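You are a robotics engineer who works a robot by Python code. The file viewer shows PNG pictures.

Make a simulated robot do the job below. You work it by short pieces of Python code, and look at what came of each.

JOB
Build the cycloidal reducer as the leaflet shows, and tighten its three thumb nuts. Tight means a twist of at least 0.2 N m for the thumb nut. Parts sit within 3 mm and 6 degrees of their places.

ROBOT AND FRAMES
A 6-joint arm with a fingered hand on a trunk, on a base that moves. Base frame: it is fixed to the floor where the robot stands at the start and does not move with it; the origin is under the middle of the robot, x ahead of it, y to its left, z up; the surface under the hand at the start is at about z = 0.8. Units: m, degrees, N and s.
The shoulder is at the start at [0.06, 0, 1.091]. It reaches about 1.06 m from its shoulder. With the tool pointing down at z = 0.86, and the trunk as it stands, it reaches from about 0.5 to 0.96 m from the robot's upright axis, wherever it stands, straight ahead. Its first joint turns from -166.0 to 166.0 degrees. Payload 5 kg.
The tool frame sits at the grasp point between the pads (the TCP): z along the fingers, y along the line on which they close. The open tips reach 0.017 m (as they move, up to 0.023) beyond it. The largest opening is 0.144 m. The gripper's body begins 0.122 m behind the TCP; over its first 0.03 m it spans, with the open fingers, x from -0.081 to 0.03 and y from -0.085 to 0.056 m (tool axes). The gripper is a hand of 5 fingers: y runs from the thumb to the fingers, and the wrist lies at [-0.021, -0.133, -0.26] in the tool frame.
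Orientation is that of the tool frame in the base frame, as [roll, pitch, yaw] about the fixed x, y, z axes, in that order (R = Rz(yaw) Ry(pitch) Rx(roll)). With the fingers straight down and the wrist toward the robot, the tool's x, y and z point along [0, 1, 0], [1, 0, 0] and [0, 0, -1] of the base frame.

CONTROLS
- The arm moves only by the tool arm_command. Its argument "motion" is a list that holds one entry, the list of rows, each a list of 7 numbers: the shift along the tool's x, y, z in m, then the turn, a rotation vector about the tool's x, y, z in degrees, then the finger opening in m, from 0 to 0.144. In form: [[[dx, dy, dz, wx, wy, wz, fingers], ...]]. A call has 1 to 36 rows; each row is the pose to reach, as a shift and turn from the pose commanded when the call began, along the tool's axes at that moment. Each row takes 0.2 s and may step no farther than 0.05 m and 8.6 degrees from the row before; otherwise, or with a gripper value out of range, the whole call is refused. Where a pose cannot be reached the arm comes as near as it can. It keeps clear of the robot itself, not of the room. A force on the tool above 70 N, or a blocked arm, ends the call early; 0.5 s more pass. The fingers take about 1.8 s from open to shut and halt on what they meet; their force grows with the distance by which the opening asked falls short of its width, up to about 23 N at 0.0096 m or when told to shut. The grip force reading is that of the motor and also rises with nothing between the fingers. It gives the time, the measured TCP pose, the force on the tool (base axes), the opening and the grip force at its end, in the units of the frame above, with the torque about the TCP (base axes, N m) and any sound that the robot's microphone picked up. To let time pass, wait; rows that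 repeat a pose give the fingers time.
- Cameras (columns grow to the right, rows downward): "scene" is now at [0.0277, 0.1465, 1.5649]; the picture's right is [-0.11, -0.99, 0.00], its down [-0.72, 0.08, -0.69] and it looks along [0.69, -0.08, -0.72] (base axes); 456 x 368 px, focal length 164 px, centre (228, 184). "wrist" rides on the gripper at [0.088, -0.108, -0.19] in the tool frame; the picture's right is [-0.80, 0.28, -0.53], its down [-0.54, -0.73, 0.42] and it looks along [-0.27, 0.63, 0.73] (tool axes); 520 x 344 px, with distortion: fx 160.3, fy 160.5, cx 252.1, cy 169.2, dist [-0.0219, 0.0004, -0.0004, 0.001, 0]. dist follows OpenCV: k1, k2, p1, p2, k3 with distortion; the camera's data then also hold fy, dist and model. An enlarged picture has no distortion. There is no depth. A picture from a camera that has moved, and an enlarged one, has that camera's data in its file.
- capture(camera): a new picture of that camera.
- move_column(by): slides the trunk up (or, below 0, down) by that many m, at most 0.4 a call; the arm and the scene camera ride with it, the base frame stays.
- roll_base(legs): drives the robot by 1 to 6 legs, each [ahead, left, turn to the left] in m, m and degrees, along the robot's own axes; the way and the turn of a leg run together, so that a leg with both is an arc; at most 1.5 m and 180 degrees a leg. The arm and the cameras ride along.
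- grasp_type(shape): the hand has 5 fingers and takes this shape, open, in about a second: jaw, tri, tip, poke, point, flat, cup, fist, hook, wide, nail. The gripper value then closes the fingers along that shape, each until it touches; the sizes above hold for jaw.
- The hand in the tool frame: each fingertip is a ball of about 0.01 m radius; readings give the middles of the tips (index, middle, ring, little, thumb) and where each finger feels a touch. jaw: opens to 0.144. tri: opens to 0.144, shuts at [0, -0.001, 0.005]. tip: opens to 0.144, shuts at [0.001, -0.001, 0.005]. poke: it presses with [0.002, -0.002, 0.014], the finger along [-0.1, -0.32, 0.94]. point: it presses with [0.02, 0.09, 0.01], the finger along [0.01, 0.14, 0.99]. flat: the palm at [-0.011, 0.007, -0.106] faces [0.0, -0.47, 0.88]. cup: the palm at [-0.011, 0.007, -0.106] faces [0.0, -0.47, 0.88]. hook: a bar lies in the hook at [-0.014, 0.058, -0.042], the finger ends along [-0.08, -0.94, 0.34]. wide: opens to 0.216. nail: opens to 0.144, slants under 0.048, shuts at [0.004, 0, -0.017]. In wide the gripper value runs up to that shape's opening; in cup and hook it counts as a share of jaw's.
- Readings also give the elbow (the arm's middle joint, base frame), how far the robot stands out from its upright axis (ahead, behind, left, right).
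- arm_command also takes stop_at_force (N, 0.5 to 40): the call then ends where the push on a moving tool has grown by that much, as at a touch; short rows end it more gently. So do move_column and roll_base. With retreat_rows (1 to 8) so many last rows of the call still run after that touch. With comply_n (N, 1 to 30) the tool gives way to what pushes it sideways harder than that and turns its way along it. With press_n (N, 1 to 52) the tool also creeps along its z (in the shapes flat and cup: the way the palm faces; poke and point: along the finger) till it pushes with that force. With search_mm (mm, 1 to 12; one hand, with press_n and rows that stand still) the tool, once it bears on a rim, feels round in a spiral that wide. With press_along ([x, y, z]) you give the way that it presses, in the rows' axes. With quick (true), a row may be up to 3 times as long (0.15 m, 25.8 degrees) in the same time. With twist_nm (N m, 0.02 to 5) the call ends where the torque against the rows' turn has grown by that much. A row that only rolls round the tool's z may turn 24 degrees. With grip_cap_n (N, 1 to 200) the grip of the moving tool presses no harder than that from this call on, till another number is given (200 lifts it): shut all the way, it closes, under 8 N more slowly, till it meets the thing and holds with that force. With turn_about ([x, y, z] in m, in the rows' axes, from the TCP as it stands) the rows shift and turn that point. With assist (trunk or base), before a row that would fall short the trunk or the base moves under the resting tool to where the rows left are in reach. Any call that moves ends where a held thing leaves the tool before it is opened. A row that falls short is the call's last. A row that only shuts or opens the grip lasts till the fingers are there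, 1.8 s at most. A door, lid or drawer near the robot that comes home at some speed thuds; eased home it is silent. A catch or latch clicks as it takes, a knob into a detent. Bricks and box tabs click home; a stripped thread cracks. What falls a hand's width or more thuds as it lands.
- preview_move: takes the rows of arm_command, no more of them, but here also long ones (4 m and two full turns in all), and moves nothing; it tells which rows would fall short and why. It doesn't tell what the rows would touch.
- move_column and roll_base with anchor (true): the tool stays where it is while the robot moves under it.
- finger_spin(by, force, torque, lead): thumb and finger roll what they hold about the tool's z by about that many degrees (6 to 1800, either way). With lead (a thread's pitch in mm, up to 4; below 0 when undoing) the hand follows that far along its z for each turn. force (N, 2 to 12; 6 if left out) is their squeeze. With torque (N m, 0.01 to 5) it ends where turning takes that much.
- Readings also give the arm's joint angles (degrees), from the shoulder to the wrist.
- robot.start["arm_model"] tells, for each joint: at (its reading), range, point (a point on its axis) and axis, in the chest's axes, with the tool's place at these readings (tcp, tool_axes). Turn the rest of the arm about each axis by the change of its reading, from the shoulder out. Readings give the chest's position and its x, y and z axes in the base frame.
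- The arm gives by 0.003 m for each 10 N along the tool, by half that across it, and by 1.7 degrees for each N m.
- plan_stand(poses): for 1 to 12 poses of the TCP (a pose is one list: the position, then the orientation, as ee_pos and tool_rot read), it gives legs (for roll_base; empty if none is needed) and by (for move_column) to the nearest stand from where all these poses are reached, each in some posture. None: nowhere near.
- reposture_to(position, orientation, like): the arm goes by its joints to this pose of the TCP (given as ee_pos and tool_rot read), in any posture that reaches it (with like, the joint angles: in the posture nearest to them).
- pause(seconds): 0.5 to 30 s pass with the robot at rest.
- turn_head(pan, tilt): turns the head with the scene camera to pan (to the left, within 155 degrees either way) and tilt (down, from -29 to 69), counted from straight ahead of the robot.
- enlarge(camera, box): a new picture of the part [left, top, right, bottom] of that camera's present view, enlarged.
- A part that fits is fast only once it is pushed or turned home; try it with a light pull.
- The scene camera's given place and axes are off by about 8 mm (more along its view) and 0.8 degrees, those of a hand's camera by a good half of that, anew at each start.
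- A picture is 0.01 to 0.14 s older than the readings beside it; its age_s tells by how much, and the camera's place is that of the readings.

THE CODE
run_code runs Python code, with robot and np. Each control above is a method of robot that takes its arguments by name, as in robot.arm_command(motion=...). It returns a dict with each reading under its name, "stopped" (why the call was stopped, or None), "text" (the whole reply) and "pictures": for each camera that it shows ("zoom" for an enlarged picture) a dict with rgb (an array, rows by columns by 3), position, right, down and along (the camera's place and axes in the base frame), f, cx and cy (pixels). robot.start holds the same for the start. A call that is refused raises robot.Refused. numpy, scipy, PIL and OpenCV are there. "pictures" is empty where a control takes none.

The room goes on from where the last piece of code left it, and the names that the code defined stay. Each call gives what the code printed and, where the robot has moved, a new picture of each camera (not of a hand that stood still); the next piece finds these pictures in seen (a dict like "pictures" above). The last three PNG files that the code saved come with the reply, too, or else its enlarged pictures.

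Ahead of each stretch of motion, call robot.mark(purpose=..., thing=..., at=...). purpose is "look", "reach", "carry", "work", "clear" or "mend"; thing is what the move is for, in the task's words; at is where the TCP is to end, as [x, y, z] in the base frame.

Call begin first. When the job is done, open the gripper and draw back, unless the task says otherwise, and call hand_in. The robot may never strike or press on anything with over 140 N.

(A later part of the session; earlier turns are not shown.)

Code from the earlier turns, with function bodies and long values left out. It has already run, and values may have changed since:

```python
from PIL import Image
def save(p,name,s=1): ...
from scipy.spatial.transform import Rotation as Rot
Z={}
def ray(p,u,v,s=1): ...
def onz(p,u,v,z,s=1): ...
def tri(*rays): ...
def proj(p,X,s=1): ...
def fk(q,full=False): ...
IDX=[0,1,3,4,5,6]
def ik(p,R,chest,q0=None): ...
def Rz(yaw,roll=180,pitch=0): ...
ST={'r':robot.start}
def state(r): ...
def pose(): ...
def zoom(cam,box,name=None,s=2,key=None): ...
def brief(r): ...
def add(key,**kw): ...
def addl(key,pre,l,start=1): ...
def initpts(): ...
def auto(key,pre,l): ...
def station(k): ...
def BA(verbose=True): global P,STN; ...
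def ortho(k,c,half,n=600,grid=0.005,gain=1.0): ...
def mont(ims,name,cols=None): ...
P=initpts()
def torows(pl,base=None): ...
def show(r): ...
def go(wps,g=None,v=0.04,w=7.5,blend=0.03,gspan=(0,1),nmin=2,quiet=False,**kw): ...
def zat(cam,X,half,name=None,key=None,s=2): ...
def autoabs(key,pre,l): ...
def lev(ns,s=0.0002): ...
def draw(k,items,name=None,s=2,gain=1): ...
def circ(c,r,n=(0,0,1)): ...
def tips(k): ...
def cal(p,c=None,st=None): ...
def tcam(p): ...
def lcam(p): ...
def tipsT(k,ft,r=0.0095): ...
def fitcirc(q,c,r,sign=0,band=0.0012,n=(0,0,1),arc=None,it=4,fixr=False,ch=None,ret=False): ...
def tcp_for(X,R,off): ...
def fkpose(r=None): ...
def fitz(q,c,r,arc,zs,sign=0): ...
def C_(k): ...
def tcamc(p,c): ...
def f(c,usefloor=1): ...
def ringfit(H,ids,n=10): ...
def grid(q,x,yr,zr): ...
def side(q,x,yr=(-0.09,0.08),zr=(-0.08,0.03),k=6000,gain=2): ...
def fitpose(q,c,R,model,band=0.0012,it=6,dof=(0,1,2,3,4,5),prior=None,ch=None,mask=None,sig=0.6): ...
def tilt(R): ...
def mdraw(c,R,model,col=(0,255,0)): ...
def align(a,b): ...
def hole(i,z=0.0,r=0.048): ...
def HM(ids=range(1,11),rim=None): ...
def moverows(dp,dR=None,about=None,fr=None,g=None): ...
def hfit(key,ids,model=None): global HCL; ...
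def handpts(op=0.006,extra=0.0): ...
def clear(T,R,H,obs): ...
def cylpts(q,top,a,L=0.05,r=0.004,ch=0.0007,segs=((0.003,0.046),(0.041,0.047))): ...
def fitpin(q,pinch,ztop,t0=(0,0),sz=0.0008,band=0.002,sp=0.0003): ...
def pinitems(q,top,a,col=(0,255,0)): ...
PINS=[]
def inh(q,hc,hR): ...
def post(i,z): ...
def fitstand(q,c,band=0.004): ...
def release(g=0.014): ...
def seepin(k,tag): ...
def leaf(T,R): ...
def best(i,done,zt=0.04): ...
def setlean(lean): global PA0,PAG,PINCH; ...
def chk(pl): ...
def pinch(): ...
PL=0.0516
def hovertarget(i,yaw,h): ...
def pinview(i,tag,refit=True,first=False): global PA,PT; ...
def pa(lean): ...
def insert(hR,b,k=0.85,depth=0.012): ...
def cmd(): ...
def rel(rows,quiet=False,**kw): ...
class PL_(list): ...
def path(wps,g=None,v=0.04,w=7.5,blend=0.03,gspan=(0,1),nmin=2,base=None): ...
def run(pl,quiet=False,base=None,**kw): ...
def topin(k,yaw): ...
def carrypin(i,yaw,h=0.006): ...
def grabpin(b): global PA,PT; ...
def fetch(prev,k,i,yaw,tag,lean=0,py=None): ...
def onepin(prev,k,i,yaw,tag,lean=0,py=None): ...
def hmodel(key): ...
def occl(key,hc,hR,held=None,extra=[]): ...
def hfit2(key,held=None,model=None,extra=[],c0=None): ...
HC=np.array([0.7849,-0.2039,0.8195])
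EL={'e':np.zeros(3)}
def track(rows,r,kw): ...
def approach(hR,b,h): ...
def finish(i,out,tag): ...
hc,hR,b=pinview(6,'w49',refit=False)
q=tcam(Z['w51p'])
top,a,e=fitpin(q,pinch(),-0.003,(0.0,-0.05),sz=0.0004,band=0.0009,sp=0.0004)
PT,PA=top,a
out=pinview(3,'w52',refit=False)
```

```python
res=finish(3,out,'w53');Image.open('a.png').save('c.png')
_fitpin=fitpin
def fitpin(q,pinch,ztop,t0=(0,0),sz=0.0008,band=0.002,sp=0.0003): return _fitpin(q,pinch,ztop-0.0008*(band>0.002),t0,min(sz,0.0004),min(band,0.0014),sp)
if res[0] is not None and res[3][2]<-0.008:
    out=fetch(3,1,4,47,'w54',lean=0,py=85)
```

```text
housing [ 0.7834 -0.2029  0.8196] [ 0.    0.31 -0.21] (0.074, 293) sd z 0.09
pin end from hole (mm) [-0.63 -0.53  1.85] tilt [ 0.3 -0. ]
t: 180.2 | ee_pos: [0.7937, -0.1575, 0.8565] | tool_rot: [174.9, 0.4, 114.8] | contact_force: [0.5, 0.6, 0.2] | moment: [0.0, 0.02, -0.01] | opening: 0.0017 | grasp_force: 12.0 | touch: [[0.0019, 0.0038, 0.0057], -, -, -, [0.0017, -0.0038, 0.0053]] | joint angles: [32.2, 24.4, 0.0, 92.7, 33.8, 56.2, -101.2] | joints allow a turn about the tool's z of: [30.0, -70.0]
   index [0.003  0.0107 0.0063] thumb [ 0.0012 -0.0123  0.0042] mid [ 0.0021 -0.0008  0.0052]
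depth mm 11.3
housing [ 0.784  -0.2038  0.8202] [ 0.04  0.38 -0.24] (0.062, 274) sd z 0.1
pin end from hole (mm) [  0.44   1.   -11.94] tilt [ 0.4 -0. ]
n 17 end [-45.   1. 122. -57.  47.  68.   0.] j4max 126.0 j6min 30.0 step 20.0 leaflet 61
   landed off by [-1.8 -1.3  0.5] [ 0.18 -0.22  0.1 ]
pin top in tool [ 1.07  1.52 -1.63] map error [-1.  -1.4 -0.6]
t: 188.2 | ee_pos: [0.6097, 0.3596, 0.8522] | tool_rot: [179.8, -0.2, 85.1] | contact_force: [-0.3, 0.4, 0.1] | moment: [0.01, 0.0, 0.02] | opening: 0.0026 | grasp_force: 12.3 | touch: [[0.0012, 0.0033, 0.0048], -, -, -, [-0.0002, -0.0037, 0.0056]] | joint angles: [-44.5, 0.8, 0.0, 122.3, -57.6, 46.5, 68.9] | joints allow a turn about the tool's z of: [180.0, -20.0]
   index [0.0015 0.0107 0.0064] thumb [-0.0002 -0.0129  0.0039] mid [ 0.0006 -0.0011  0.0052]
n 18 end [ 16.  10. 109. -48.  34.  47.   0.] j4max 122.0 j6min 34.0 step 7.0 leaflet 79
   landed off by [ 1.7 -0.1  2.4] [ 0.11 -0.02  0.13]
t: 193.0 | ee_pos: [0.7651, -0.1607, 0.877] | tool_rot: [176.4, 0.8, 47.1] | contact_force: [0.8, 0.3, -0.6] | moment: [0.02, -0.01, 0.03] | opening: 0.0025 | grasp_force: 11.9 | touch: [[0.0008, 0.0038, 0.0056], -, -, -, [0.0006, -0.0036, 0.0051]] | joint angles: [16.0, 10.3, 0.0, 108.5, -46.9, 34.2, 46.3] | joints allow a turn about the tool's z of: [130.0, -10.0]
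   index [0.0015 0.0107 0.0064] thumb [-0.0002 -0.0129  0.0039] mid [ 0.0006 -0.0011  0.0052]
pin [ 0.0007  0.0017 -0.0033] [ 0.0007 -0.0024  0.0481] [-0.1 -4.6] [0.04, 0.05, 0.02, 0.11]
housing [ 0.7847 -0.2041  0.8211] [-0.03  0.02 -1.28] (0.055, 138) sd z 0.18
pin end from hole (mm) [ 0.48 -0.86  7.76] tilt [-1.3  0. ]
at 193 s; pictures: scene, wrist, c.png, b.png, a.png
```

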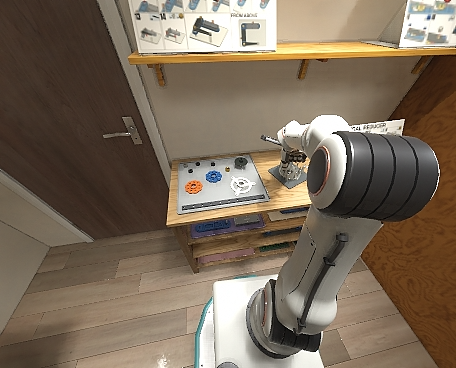

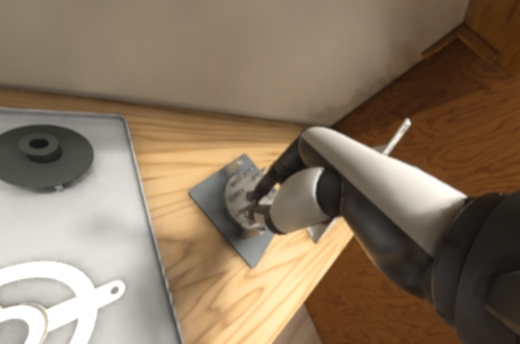

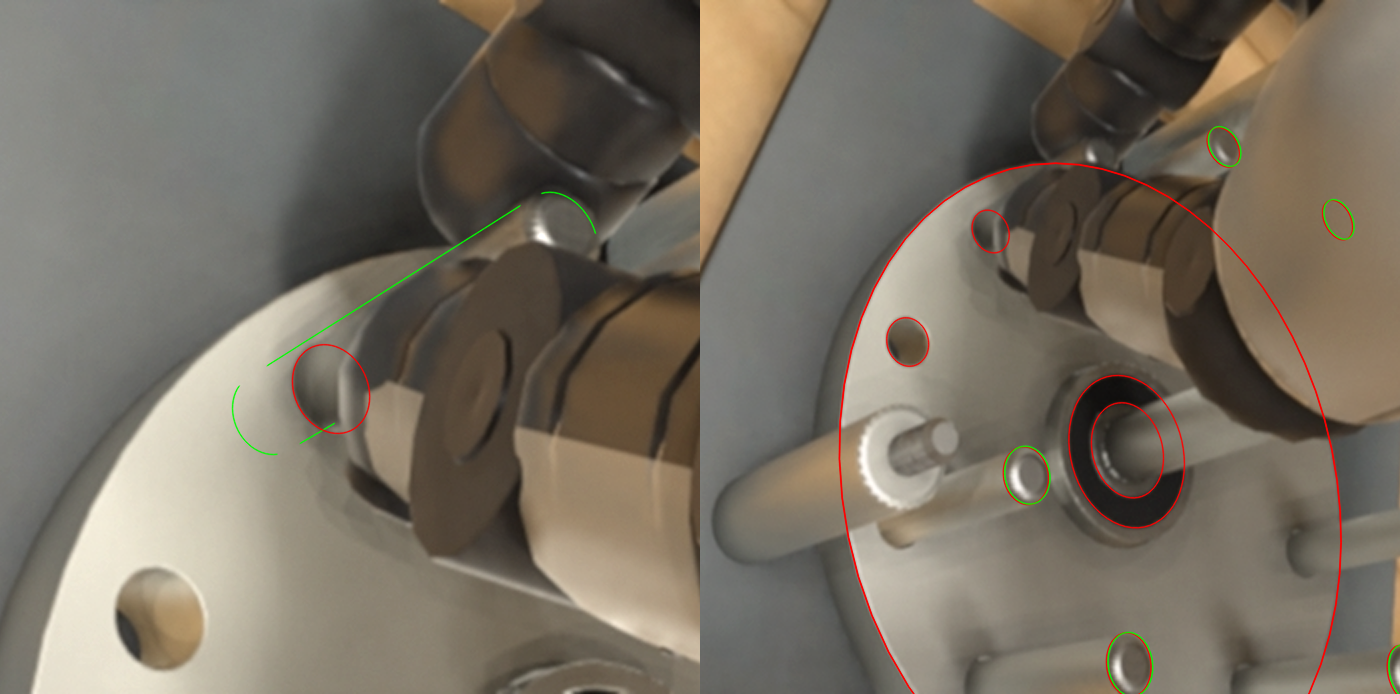

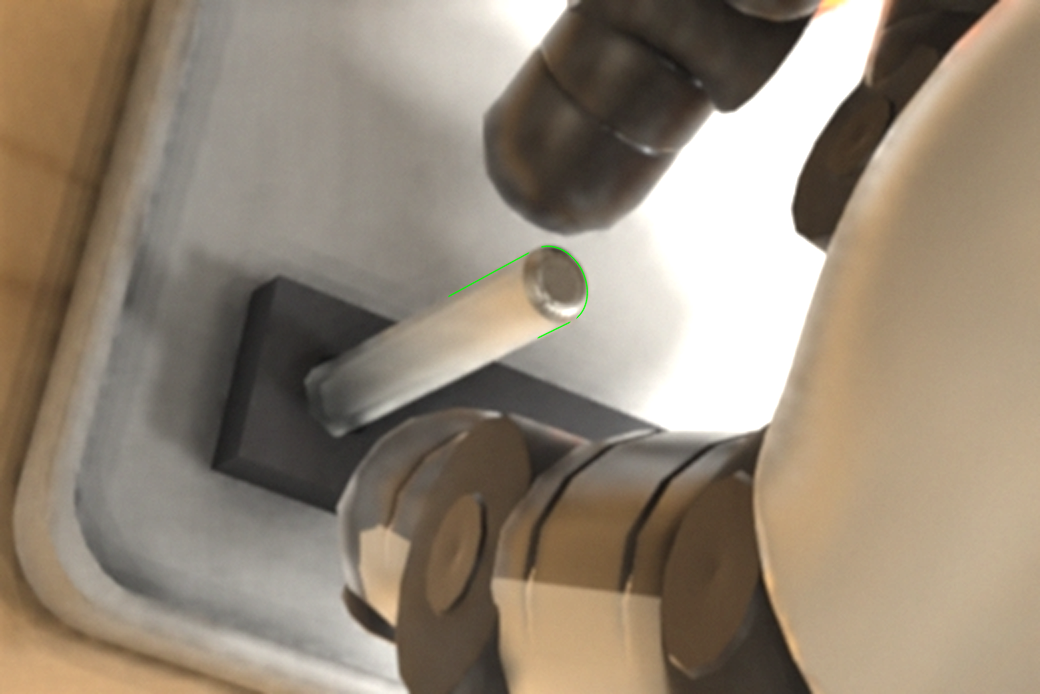

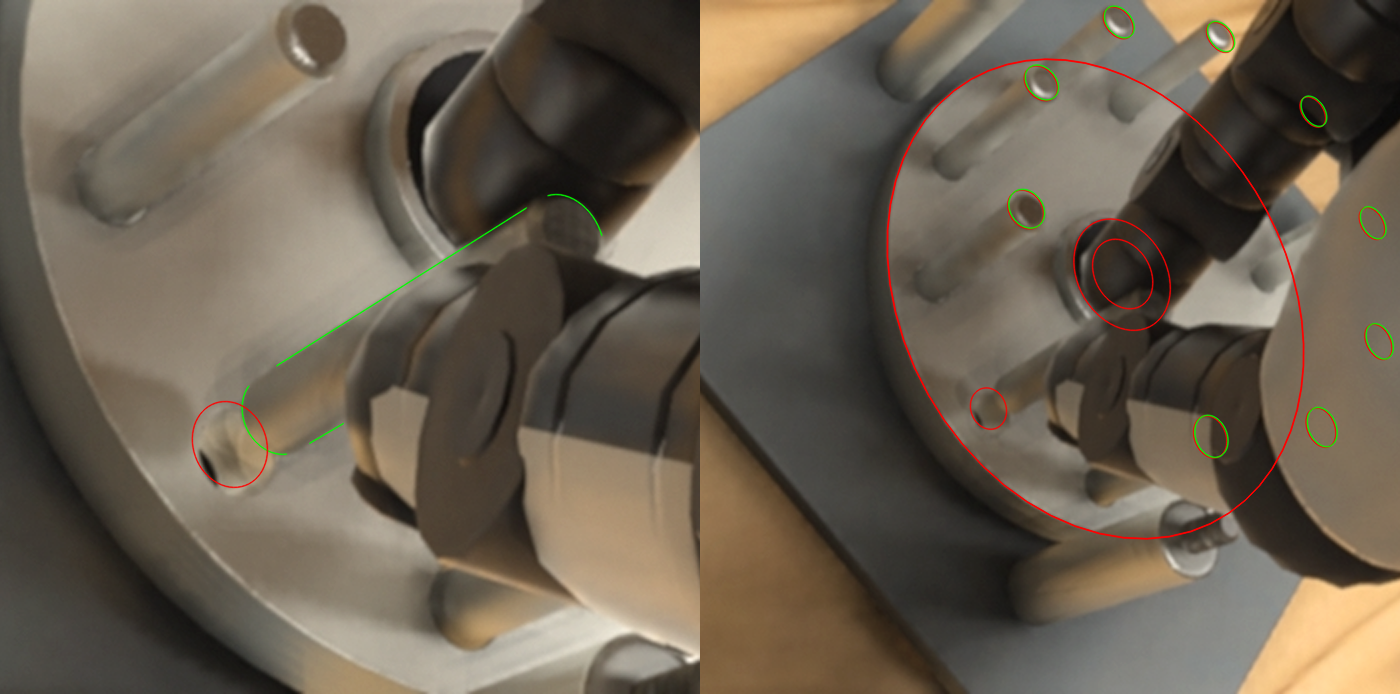

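```python
def hfit2(key,held=None,model=None,extra=[],c0=None):
    q=lcam(key);c=HC.copy() if c0 is None else c0;R=Rot.from_euler('z',-0.1,degrees=True).as_matrix();m=model or hmodel(key)
    for band,dof,it in((0.002,(0,1),4),(0.001,(0,1,2,3,4,5),5)):
        c,R,e,sd=fitpose(q,c,R,m,band=band,it=it,dof=dof,prior=[0.003,0.003,0.0005]+[0.001]*2+[0.0005],mask=occl(key,c,R,held,extra))
    print('housing',c,np.degrees(Rot.from_matrix(R).as_rotvec()).round(2),e,'sd z',round(sd[2]*1000,2));return c,R
out=pinview(4,'w55',refit=False)
```

```text
housing [ 0.7847 -0.2037  0.8217] [ 0.06 -0.39 -0.11] (0.07, 129) sd z 0.21
pin end from hole (mm) [ 1.41 -0.82  7.23] tilt [-1.7 -0. ]
at 193 s; pictures: a.png
```

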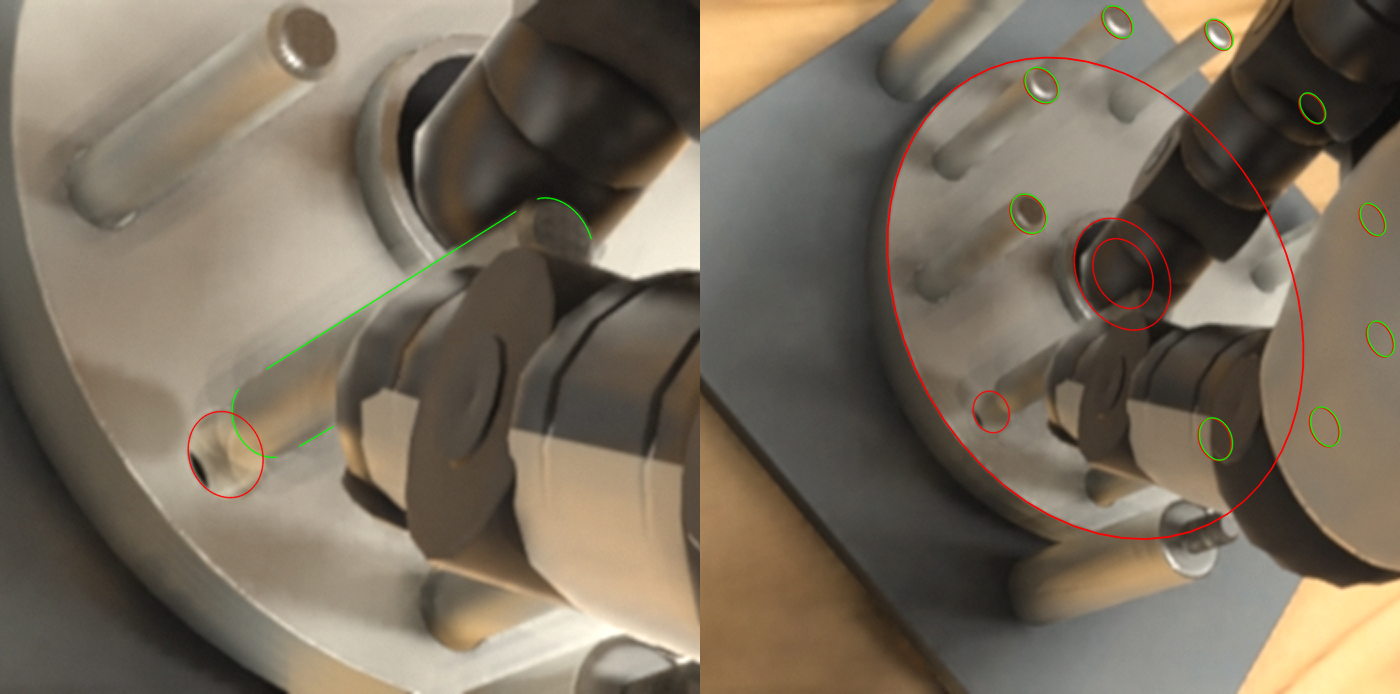

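```python
hc,hR,b=out;b=np.array([0.0014,-0.0003,0.008]);approach(np.eye(3),b,0.003);hc,hR,b=pinview(4,'w56',refit=False);Image.open('a.png').save('b.png')
q=lcam('w56p');v=hc+hole(4)-q['position'];v/=np.linalg.norm(v);s=0.6*(HC[2]-hc[2])/v[2];b2=b-v*s;print(b2*1000)
if np.hypot(b2[0],b2[1])<0.0022: d=insert(np.eye(3),b2,k=0.8);out=pinview(4,'w57',refit=False)
```

```text
housing [ 0.7859 -0.2039  0.8207] [ 0.02 -0.23 -0.5 ] (0.055, 118) sd z 0.22
pin end from hole (mm) [-0.42 -1.24  3.22] tilt [-0.3 -0.2]
[-0.5147 -0.7562  3.9513]
t: 196.1 | ee_pos: [0.7642, -0.1588, 0.8565] | tool_rot: [175.4, 0.1, 47.0] | contact_force: [0.5, -0.6, 0.8] | moment: [0.0, -0.03, -0.02] | opening: 0.0026 | grasp_force: 11.9 | touch: [[0.0012, 0.0037, 0.006], -, -, -, [0.0002, -0.0032, 0.0048]] | joint angles: [16.0, 10.7, 0.0, 111.5, -51.2, 30.0, 53.6] | joints allow a turn about the tool's z of: [140.0, -10.0] | stopped in row 9: the force on the tool changed by as much as was asked; the commanded pose now lies on the row's line, as far along as the tool got
   index [0.0015 0.0107 0.0064] thumb [-0.0002 -0.0129  0.0039] mid [ 0.0006 -0.0011  0.0052]
depth mm 11.5
housing [ 0.7853 -0.2019  0.8232] [ 0.02 -0.02 -0.1 ] (0.052, 60) sd z 0.37
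pin end from hole (mm) [  0.88  -0.87 -14.83] tilt [-0.1 -0.2]
at 196 s; pictures: scene, wrist, b.png, a.png
```

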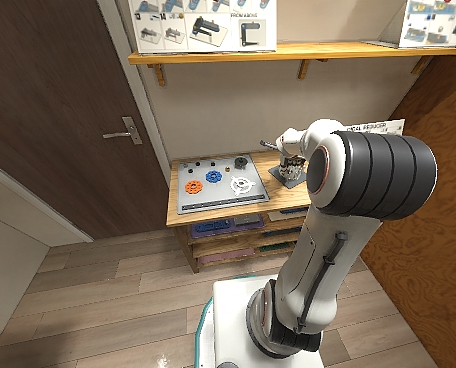

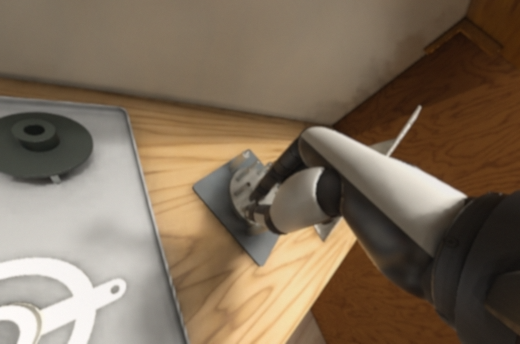

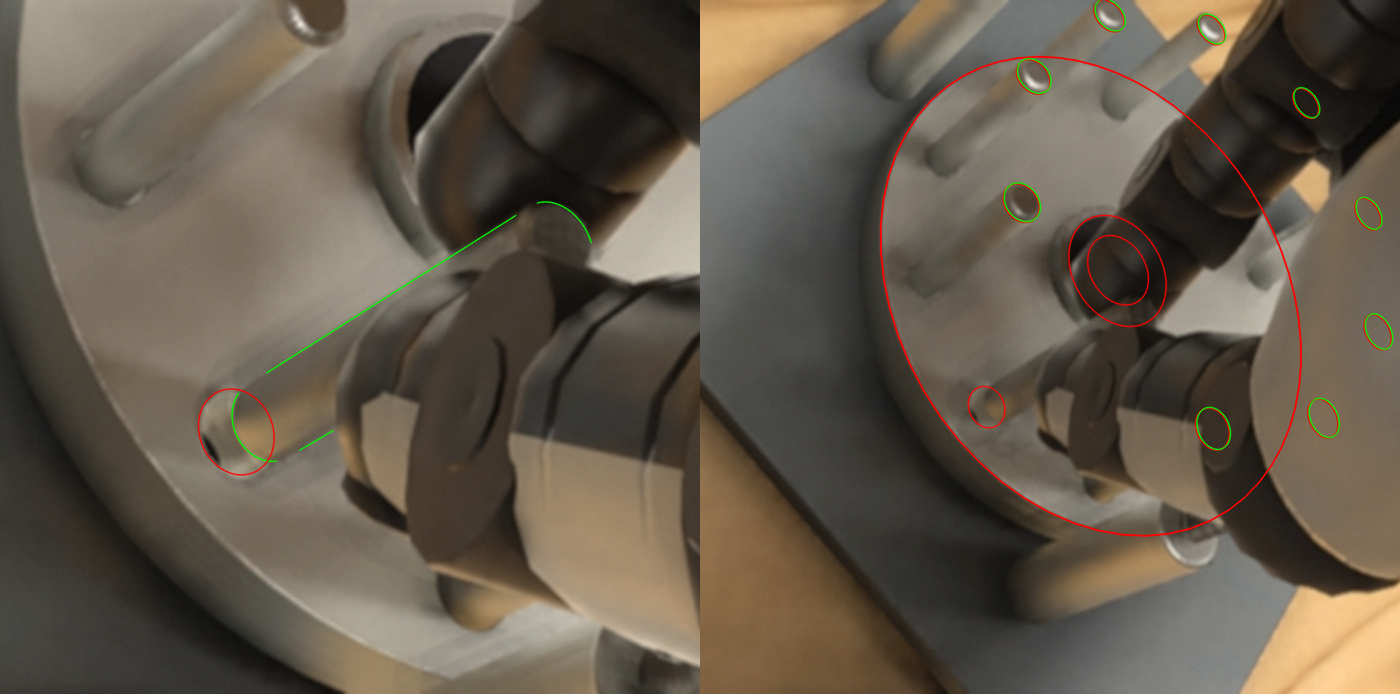

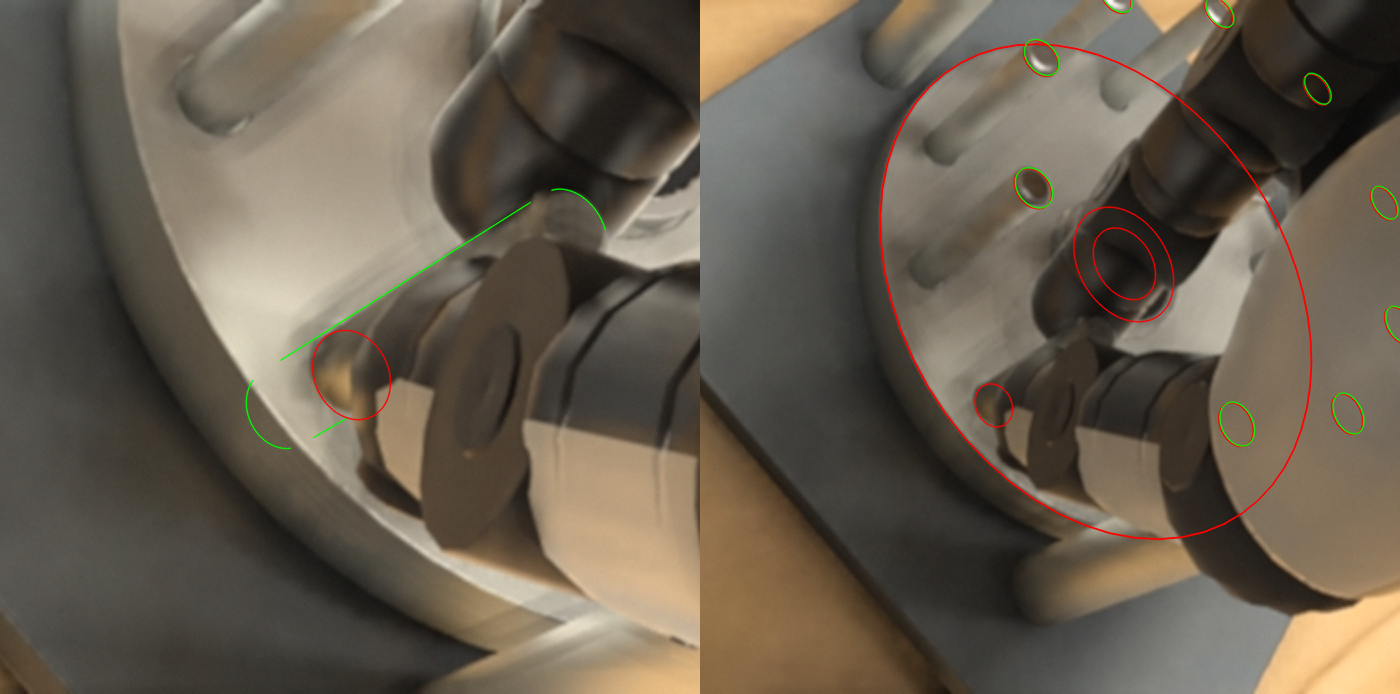

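```python
YC=np.array([0.8475,0.1350,0.8203]);ch=np.array(ST['r']['chest position'])
def sweep(seq):
    q=np.array(ST['r']['joint angles'],float)
    for p,y in seq:
        q,e=ik(np.array(p),Rz(y) if np.ndim(y)==0 else y,ch,q);T,pts=fk(q,True);print(np.round(p,3),y if np.ndim(y)==0 else '',q[IDX].round(0),round(e,1),'wrist',(pts[5]+ch).round(2),'leaf',leaf(np.array(p),Rz(y) if np.ndim(y)==0 else y))
sweep([([0.8,-0.05,0.91],100),([*YC[:2],0.86],146),([*YC[:2],0.823],146),([*YC[:2],0.91],140),([0.82,0,0.92],90),([0.8,-0.1,0.92],40),([0.785,-0.2,0.92],0),([0.785,-0.204,0.91],-29),([0.785,-0.204,0.84],-29),([0.785,-0.204,0.88],-45)])
mont([ortho(C_('w2a'),P['gc'],0.05,600,0.01,gain=1.7),ortho(C_('w2b'),P['yc'],0.016,600,0.002,gain=1.3)],'a.png')
```

```text
[ 0.8  -0.05  0.91] 100 [ 17.  13.  99.  16.  44. -56.] 0.0 wrist [ 0.67 -0.09  1.17] leaf 186
[0.848 0.135 0.86 ] 146 [  4.  31.  81.  22.  65. -97.] 0.0 wrist [0.79 0.01 1.12] leaf 274
[0.848 0.135 0.823] 146 [   4.   33.   83.   25.   61. -100.] 0.0 wrist [0.79 0.01 1.08] leaf 266
[0.848 0.135 0.91 ] 140 [  4.  27.  80.  18.  65. -88.] 0.0 wrist [0.78 0.02 1.17] leaf 299
[0.82 0.   0.92] 90 [  9.  12.  98.   0.  38. -26.] 0.0 wrist [ 0.69 -0.02  1.18] leaf 242
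[ 0.8  -0.1   0.92] 40 [  8.  14.  96. -48.  54.  47.] 0.0 wrist [ 0.7  -0.01  1.18] leaf 130
[ 0.785 -0.2    0.92 ] 0 [ 12.  26.  79. -63.  84.  66.] 0.0 wrist [ 0.76 -0.07  1.18] leaf 70
[ 0.785 -0.204  0.91 ] -29 [ 12.  39.  61. -72. 113.  73.] 0.0 wrist [ 0.83 -0.08  1.17] leaf 56
[ 0.785 -0.204  0.84 ] -29 [ 12.  41.  67. -67. 103.  82.] 0.0 wrist [ 0.83 -0.08  1.1 ] leaf 70
[ 0.785 -0.204  0.88 ] -45 [ 13.  48.  50. -77. 128.  76.] 0.0 wrist [ 0.86 -0.09  1.14] leaf 61
at 196 s; pictures: a.png
```

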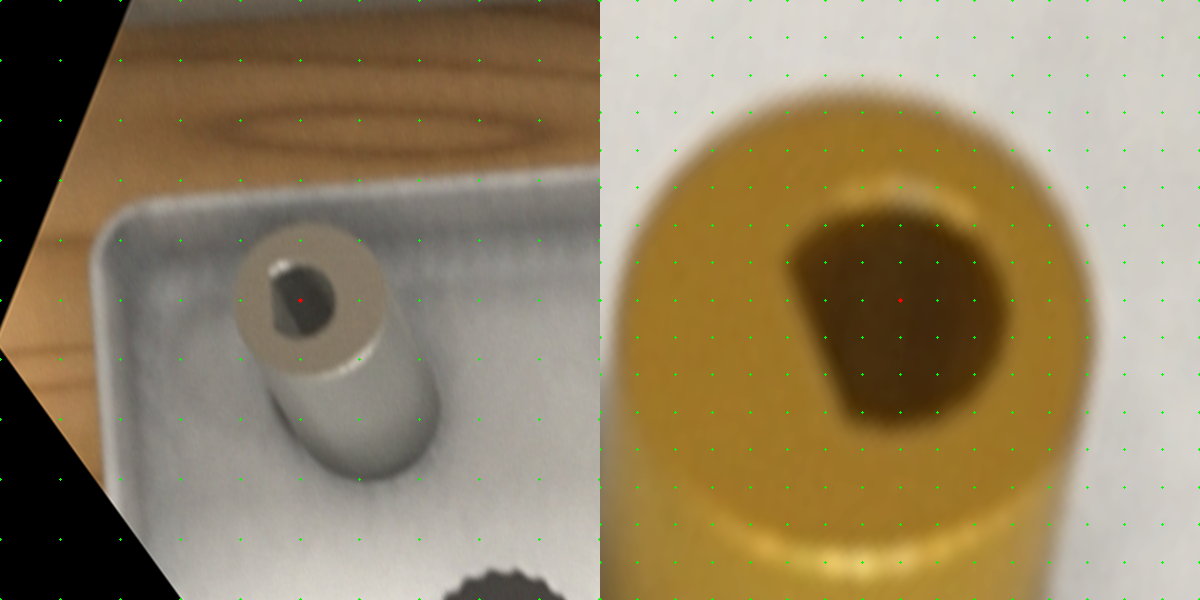

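```python
release(0.013);PINS.append(4);p,R_=cmd()
Rg=Rz(148.5);T=tcp_for(YC+[-0.001,0,0],Rg,[0.0005,-0.001,0.026])
robot.mark(purpose='reach',thing='brass cam',at=list(T-[0,0,0.026]))
pl=path([(p+[0,0,0.028],R_),([p[0]+0.002,p[1]+0.012,0.912],Rz(50)),([0.825,0.11,0.908],Rz(140)),(T+[0,0,0.02],Rg),(T,Rg)],g=0.038,v=0.04,w=8,blend=0.022,gspan=(0.25,0.7));chk(pl);r=run(pl)
zat('wrist',YC,32,'a.png',key='w58a');q=lcam('w58a')
c,rr,e=fitcirc(q,YC-[0,0,0.0005],0.013,0,band=0.003,ch=(0.5,0.5,-1),arc=[(-60,100)]);print(c,rr,e)
Image.fromarray(ortho(q,c+[0,0,0.0005],0.016,640,0.002,gain=1.3)).save('b.png');zat('scene',HC+[0,0,0.02],22,'c.png',key='s58');None
```

```text
n 17 end [   5.   32.   80.   22.   66. -101.    0.] j4max 112.0 j6min 30.0 step 15.0 leaflet 83
   landed off by [-1.8  1.   0.3] [-0.14 -0.03 -0.  ]
t: 201.5 | ee_pos: [0.8456, 0.1366, 0.8466] | tool_rot: [-179.9, 0.1, 148.5] | contact_force: [-0.1, 0.2, 0.2] | moment: [-0.01, -0.01, 0.0] | opening: 0.0376 | grasp_force: 0.0 | joint angles: [4.5, 31.8, 0.0, 80.9, 22.4, 65.5, -100.8] | joints allow a turn about the tool's z of: [40.0, -60.0]
   index [0.0004 0.0292 0.0061] thumb [ 0.0003 -0.0297  0.0042] mid [ 0.0003 -0.0003  0.0052]
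[0.846  0.1352 0.8198] 0.012798684085908528 0.03879124347252255
at 202 s; pictures: scene, wrist, a.png, b.png, c.png
```

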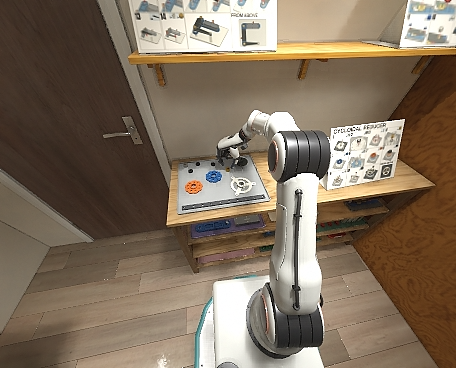

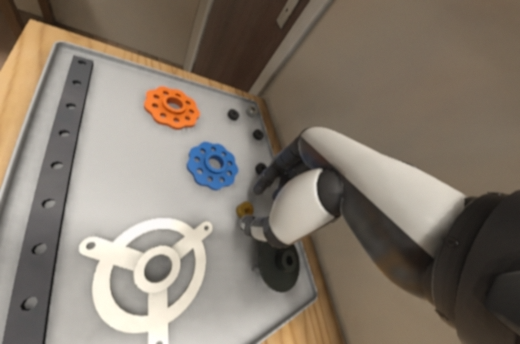

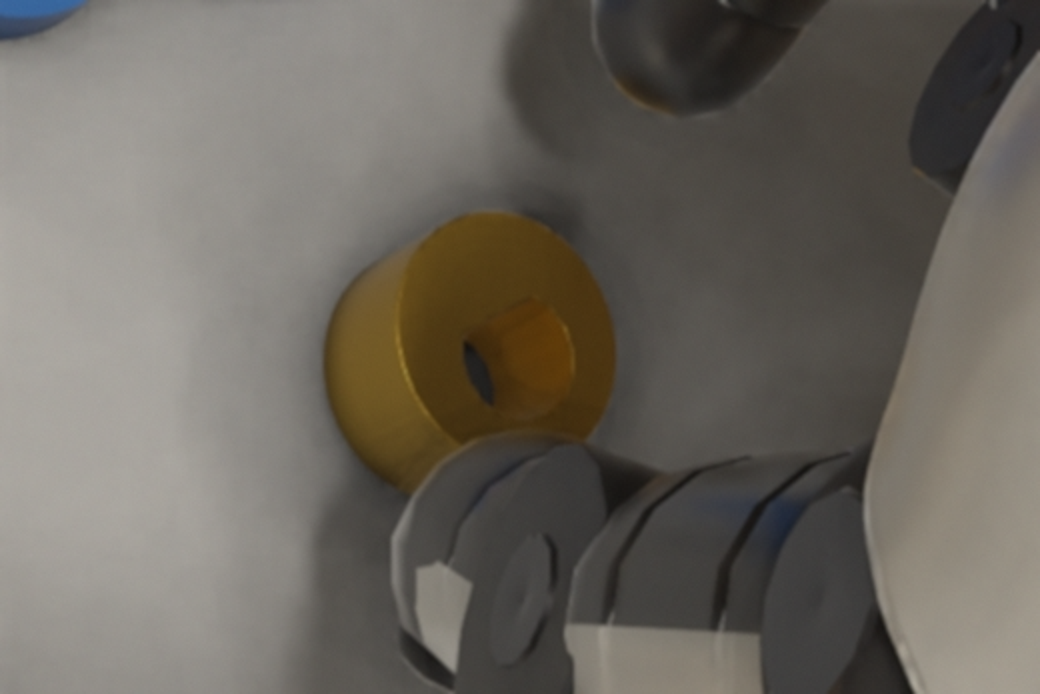

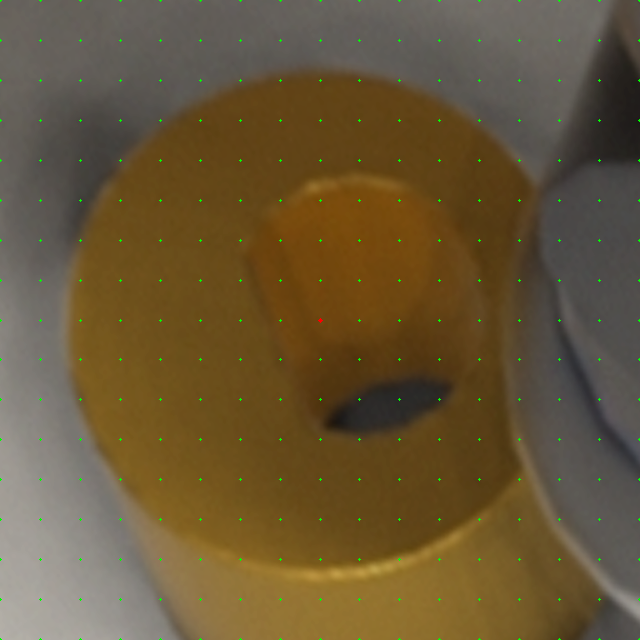

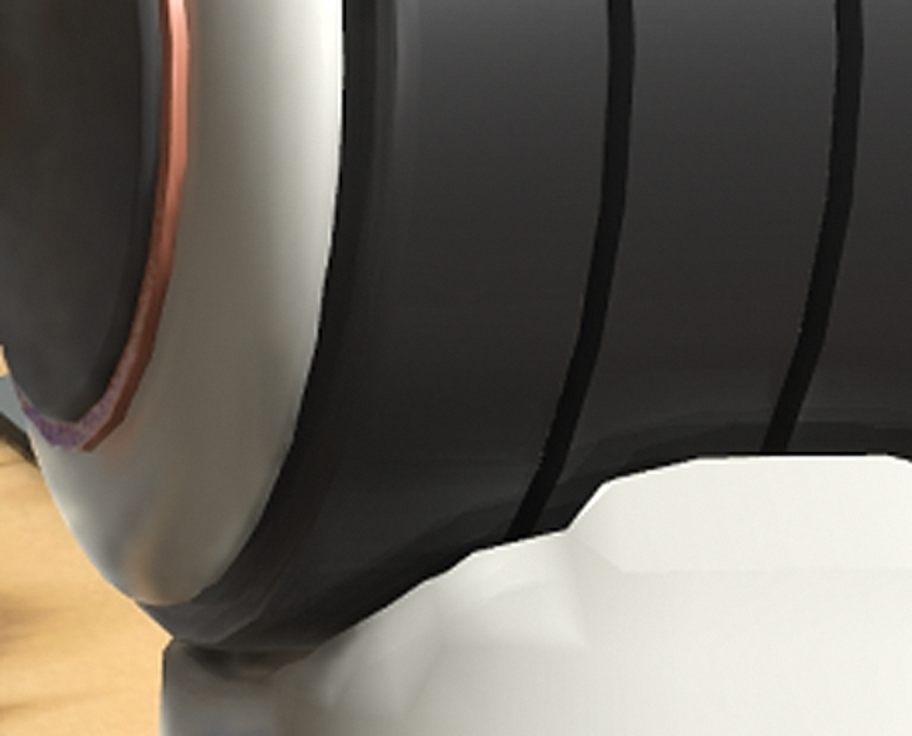

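```python
zat('wrist',[0.872,0.056,0.83],40,key='w58h');zat('wrist',[0.80,0.216,0.812],43,key='w58b');zat('wrist',[0.735,0.322,0.812],43,key='w58o');zat('wrist',[0.90,0.36,0.815],30,key='w58g');zat('wrist',[0.725,0.077,0.81],100,key='w58c')
p,R_=pose();b=R_.T@(c-p);e=R_.T@(0.45*EL['e']);print(b)
dx,dy=b[0]-0.0006+e[0],b[1]+0.001+e[1];h=p[2]-0.8047-0.0177
r=rel([[dx*0.7,dy*0.7,0.006,0,0,0,0.037],[dx,dy,0.015,0,0,0,0.036],[dx,dy,h-0.004,0,0,0,0.035]],quiet=True)
r=rel([[0,0,z,0,0,0,0.035] for z in(0.0015,0.003,0.0045,0.006)],stop_at_force=1.8)
zat('wrist',pose()[0],32,key='w59a');q=tcam(Z['w59a']);zt=(r['touch'][0] or r['touch'][4])[2]-0.0155 if r.get('touch') else 0.002
c2,rr,e=fitcirc(q,[0.0006,-0.001,zt],0.0128,0,band=0.003,ch=(0.5,0.5,-1),arc=[(90,220)],fixr=True);print(c2,rr,e)
draw(q,[(circ(c2,0.0128),(0,255,0))],'a.png',gain=1.5);save(Z['w58h'],'b.png',2)
```

```text
[-0.001  -0.0009  0.0268]
t: 204.1 | ee_pos: [0.8488, 0.1357, 0.8218] | tool_rot: [-179.9, 0.2, 148.6] | contact_force: [0.1, -0.3, 0.2] | moment: [0.0, -0.01, 0.02] | opening: 0.036 | grasp_force: 0.2 | touch: [[0.0036, 0.03, 0.0183], -, -, -, -] | joint angles: [4.6, 33.4, 0.0, 82.0, 24.6, 62.9, -102.3] | joints allow a turn about the tool's z of: [40.0, -60.0] | stopped in row 4: the force on the tool changed by as much as was asked; the commanded pose now lies on the row's line, as far along as the tool got
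   index [-0.0004  0.0284  0.006 ] thumb [ 0.     -0.0291  0.0038] mid [-0.0002 -0.0003  0.0049]
[ 0.0004 -0.0008  0.0028] 0.012800097165324768 0.04382681454096447
at 204 s; pictures: scene, wrist, a.png, b.png
```

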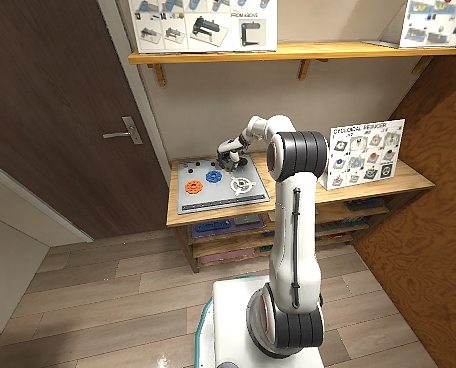

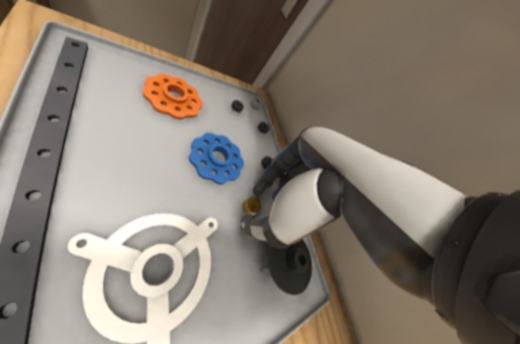

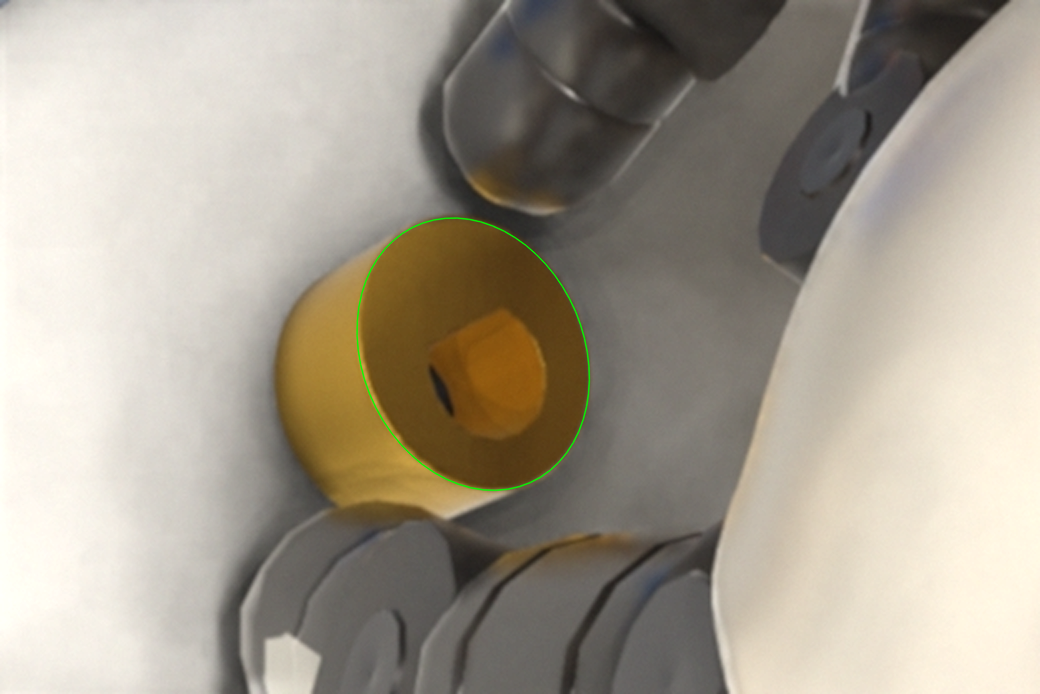

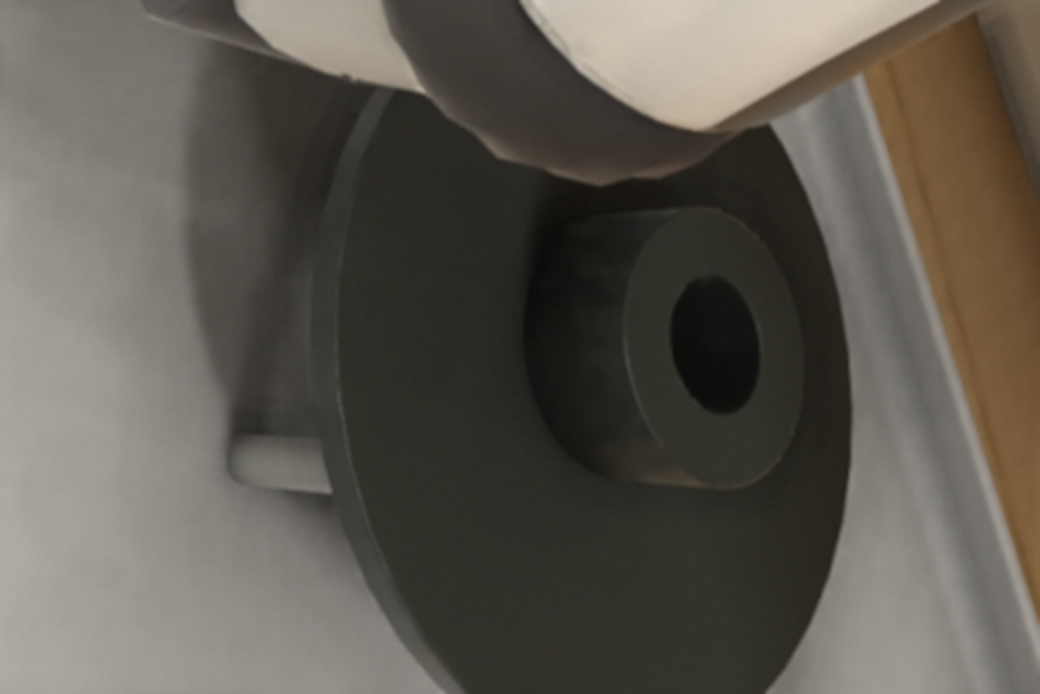

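```python
r=rel([[0,0,0.0008,-2,0,0,0.033],[0,0,0.0008,-2,0,0,0.0]],grip_cap_n=9,press_n=2)
robot.mark(purpose='carry',thing='brass cam',at=[0.7857,-0.2057,0.845])
r=rel([[0,0,-z,0,0,0,0] for z in(0.004,0.011,0.018)])
zat('wrist',pose()[0]-[0,0,0.006],26,key='w60a');q=tcam(Z['w60a']);draw(q,[],'a.png',gain=1.5);None
```

```text
t: 205.4 | ee_pos: [0.8492, 0.1357, 0.8217] | tool_rot: [177.9, 0.1, 148.4] | contact_force: [0.3, -1.0, 3.4] | moment: [-0.03, 0.02, -0.01] | opening: 0.0247 | grasp_force: 9.2 | touch: [[0.0013, 0.0124, 0.0051], -, -, -, [0.001, -0.0145, 0.005]] | joint angles: [5.4, 33.3, 0.0, 83.1, 27.8, 62.8, -105.2] | joints allow a turn about the tool's z of: [40.0, -60.0]
   index [0.0011 0.02   0.0055] thumb [ 0.0003 -0.0225  0.0028] mid [ 0.0007 -0.0012  0.0042]
t: 206.4 | ee_pos: [0.8472, 0.1342, 0.8379] | tool_rot: [177.9, 0.0, 148.4] | contact_force: [-0.6, 0.0, 0.1] | moment: [0.0, -0.02, 0.0] | opening: 0.0242 | grasp_force: 9.4 | touch: [[0.0014, 0.0123, 0.0052], -, -, -, [-0.0003, -0.0132, 0.0037]] | joint angles: [5.5, 32.1, 0.0, 82.5, 26.4, 64.3, -104.2] | joints allow a turn about the tool's z of: [40.0, -60.0]
   index [0.0011 0.02   0.0055] thumb [ 0.0003 -0.0225  0.0028] mid [ 0.0007 -0.0012  0.0042]
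at 206 s; pictures: scene, wrist, a.png
```

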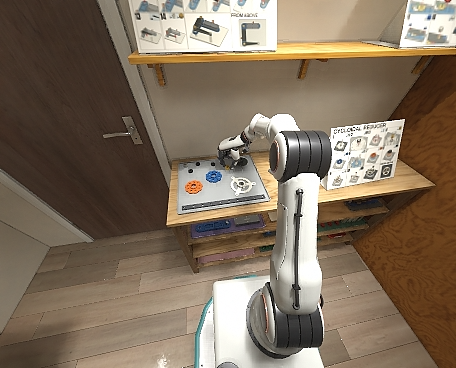

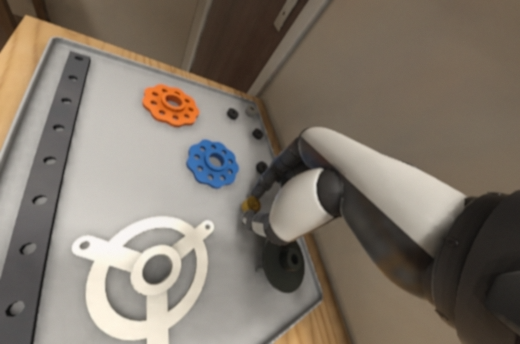

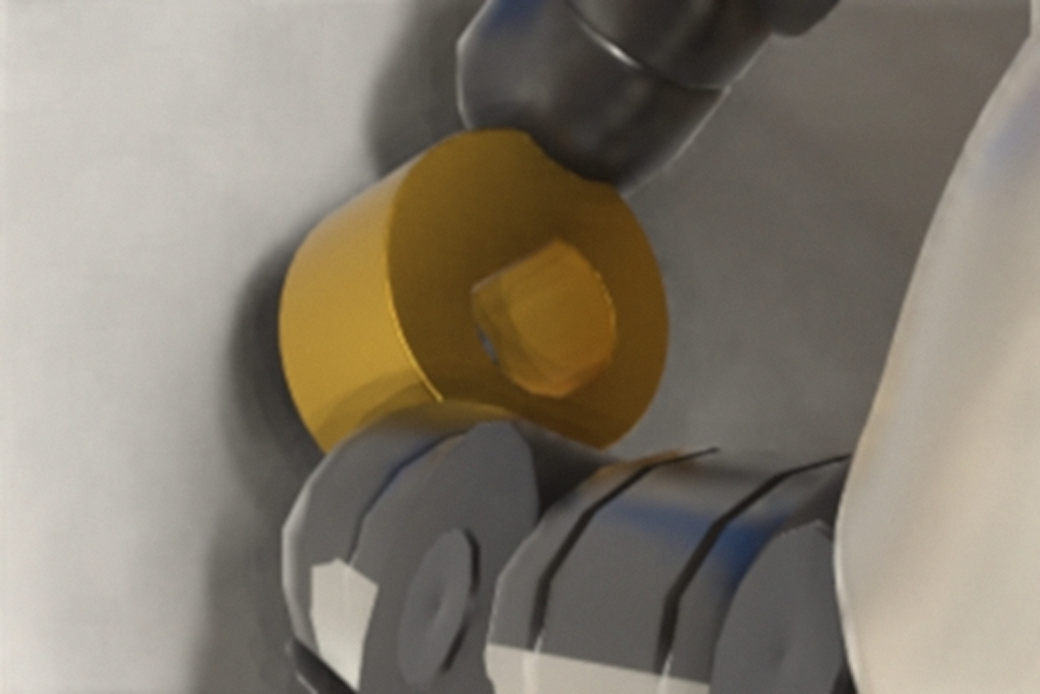

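```python
import inspect
save(Z['w60a'],'a.png',2)
```

```text
at 206 s; pictures: a.png
```

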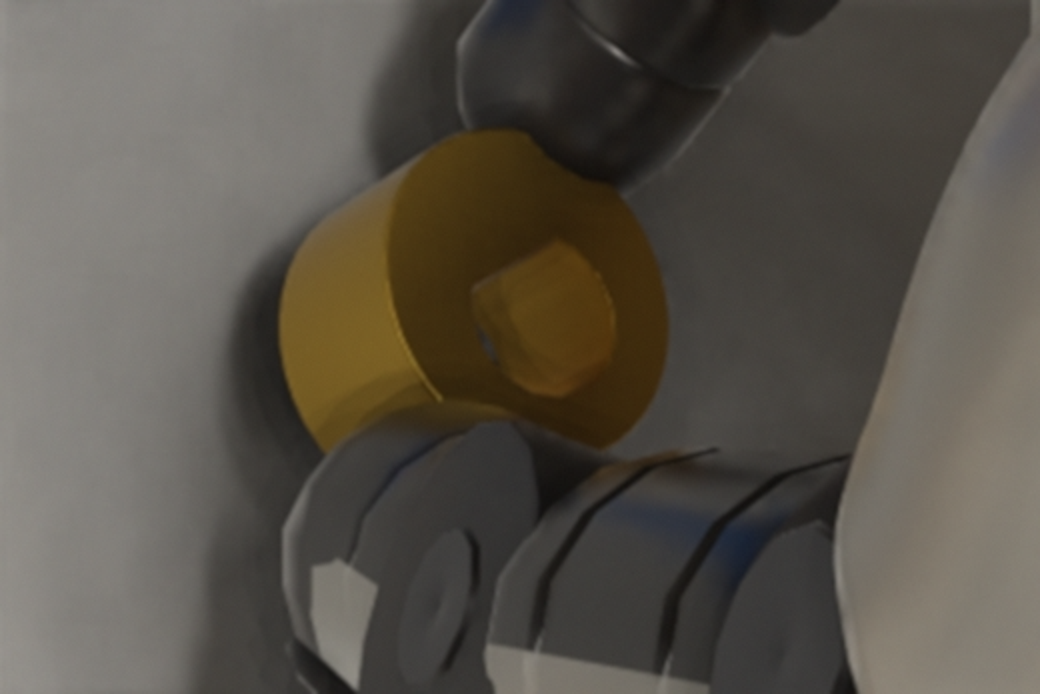

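```python
q=lcam('w60a');T,R_=pose();print(T,tilt(R_))
c0=T+R_@np.array([0.0005,-0.0007,0.002]);R0=np.eye(3)
cam_az=148.4+51
mod=[((0,0,0),0.0128,0,[(cam_az-110,cam_az+10),(cam_az+70,cam_az+145),(cam_az+195,cam_az+250)]),((0,0,-0.016),0.0128,0,[(cam_az-75,cam_az+5)])]
def arcs(c,R,model,col=(0,255,0)):
    out=[]
    for m in model:
        for a,b in (m[3] if len(m)>3 else [(0,360)]):
            t=np.radians(np.linspace(a,b,40));out.append((c+(np.array(m[0])+m[1]*np.stack([np.cos(t),np.sin(t),0*t],1))@R.T,col))
    return out
draw(q,arcs(c0,R0,mod),'a.png',2,1.5)
```

```text
[0.8472 0.1342 0.8379] [1.1007 1.7888]
at 206 s; pictures: a.png
```

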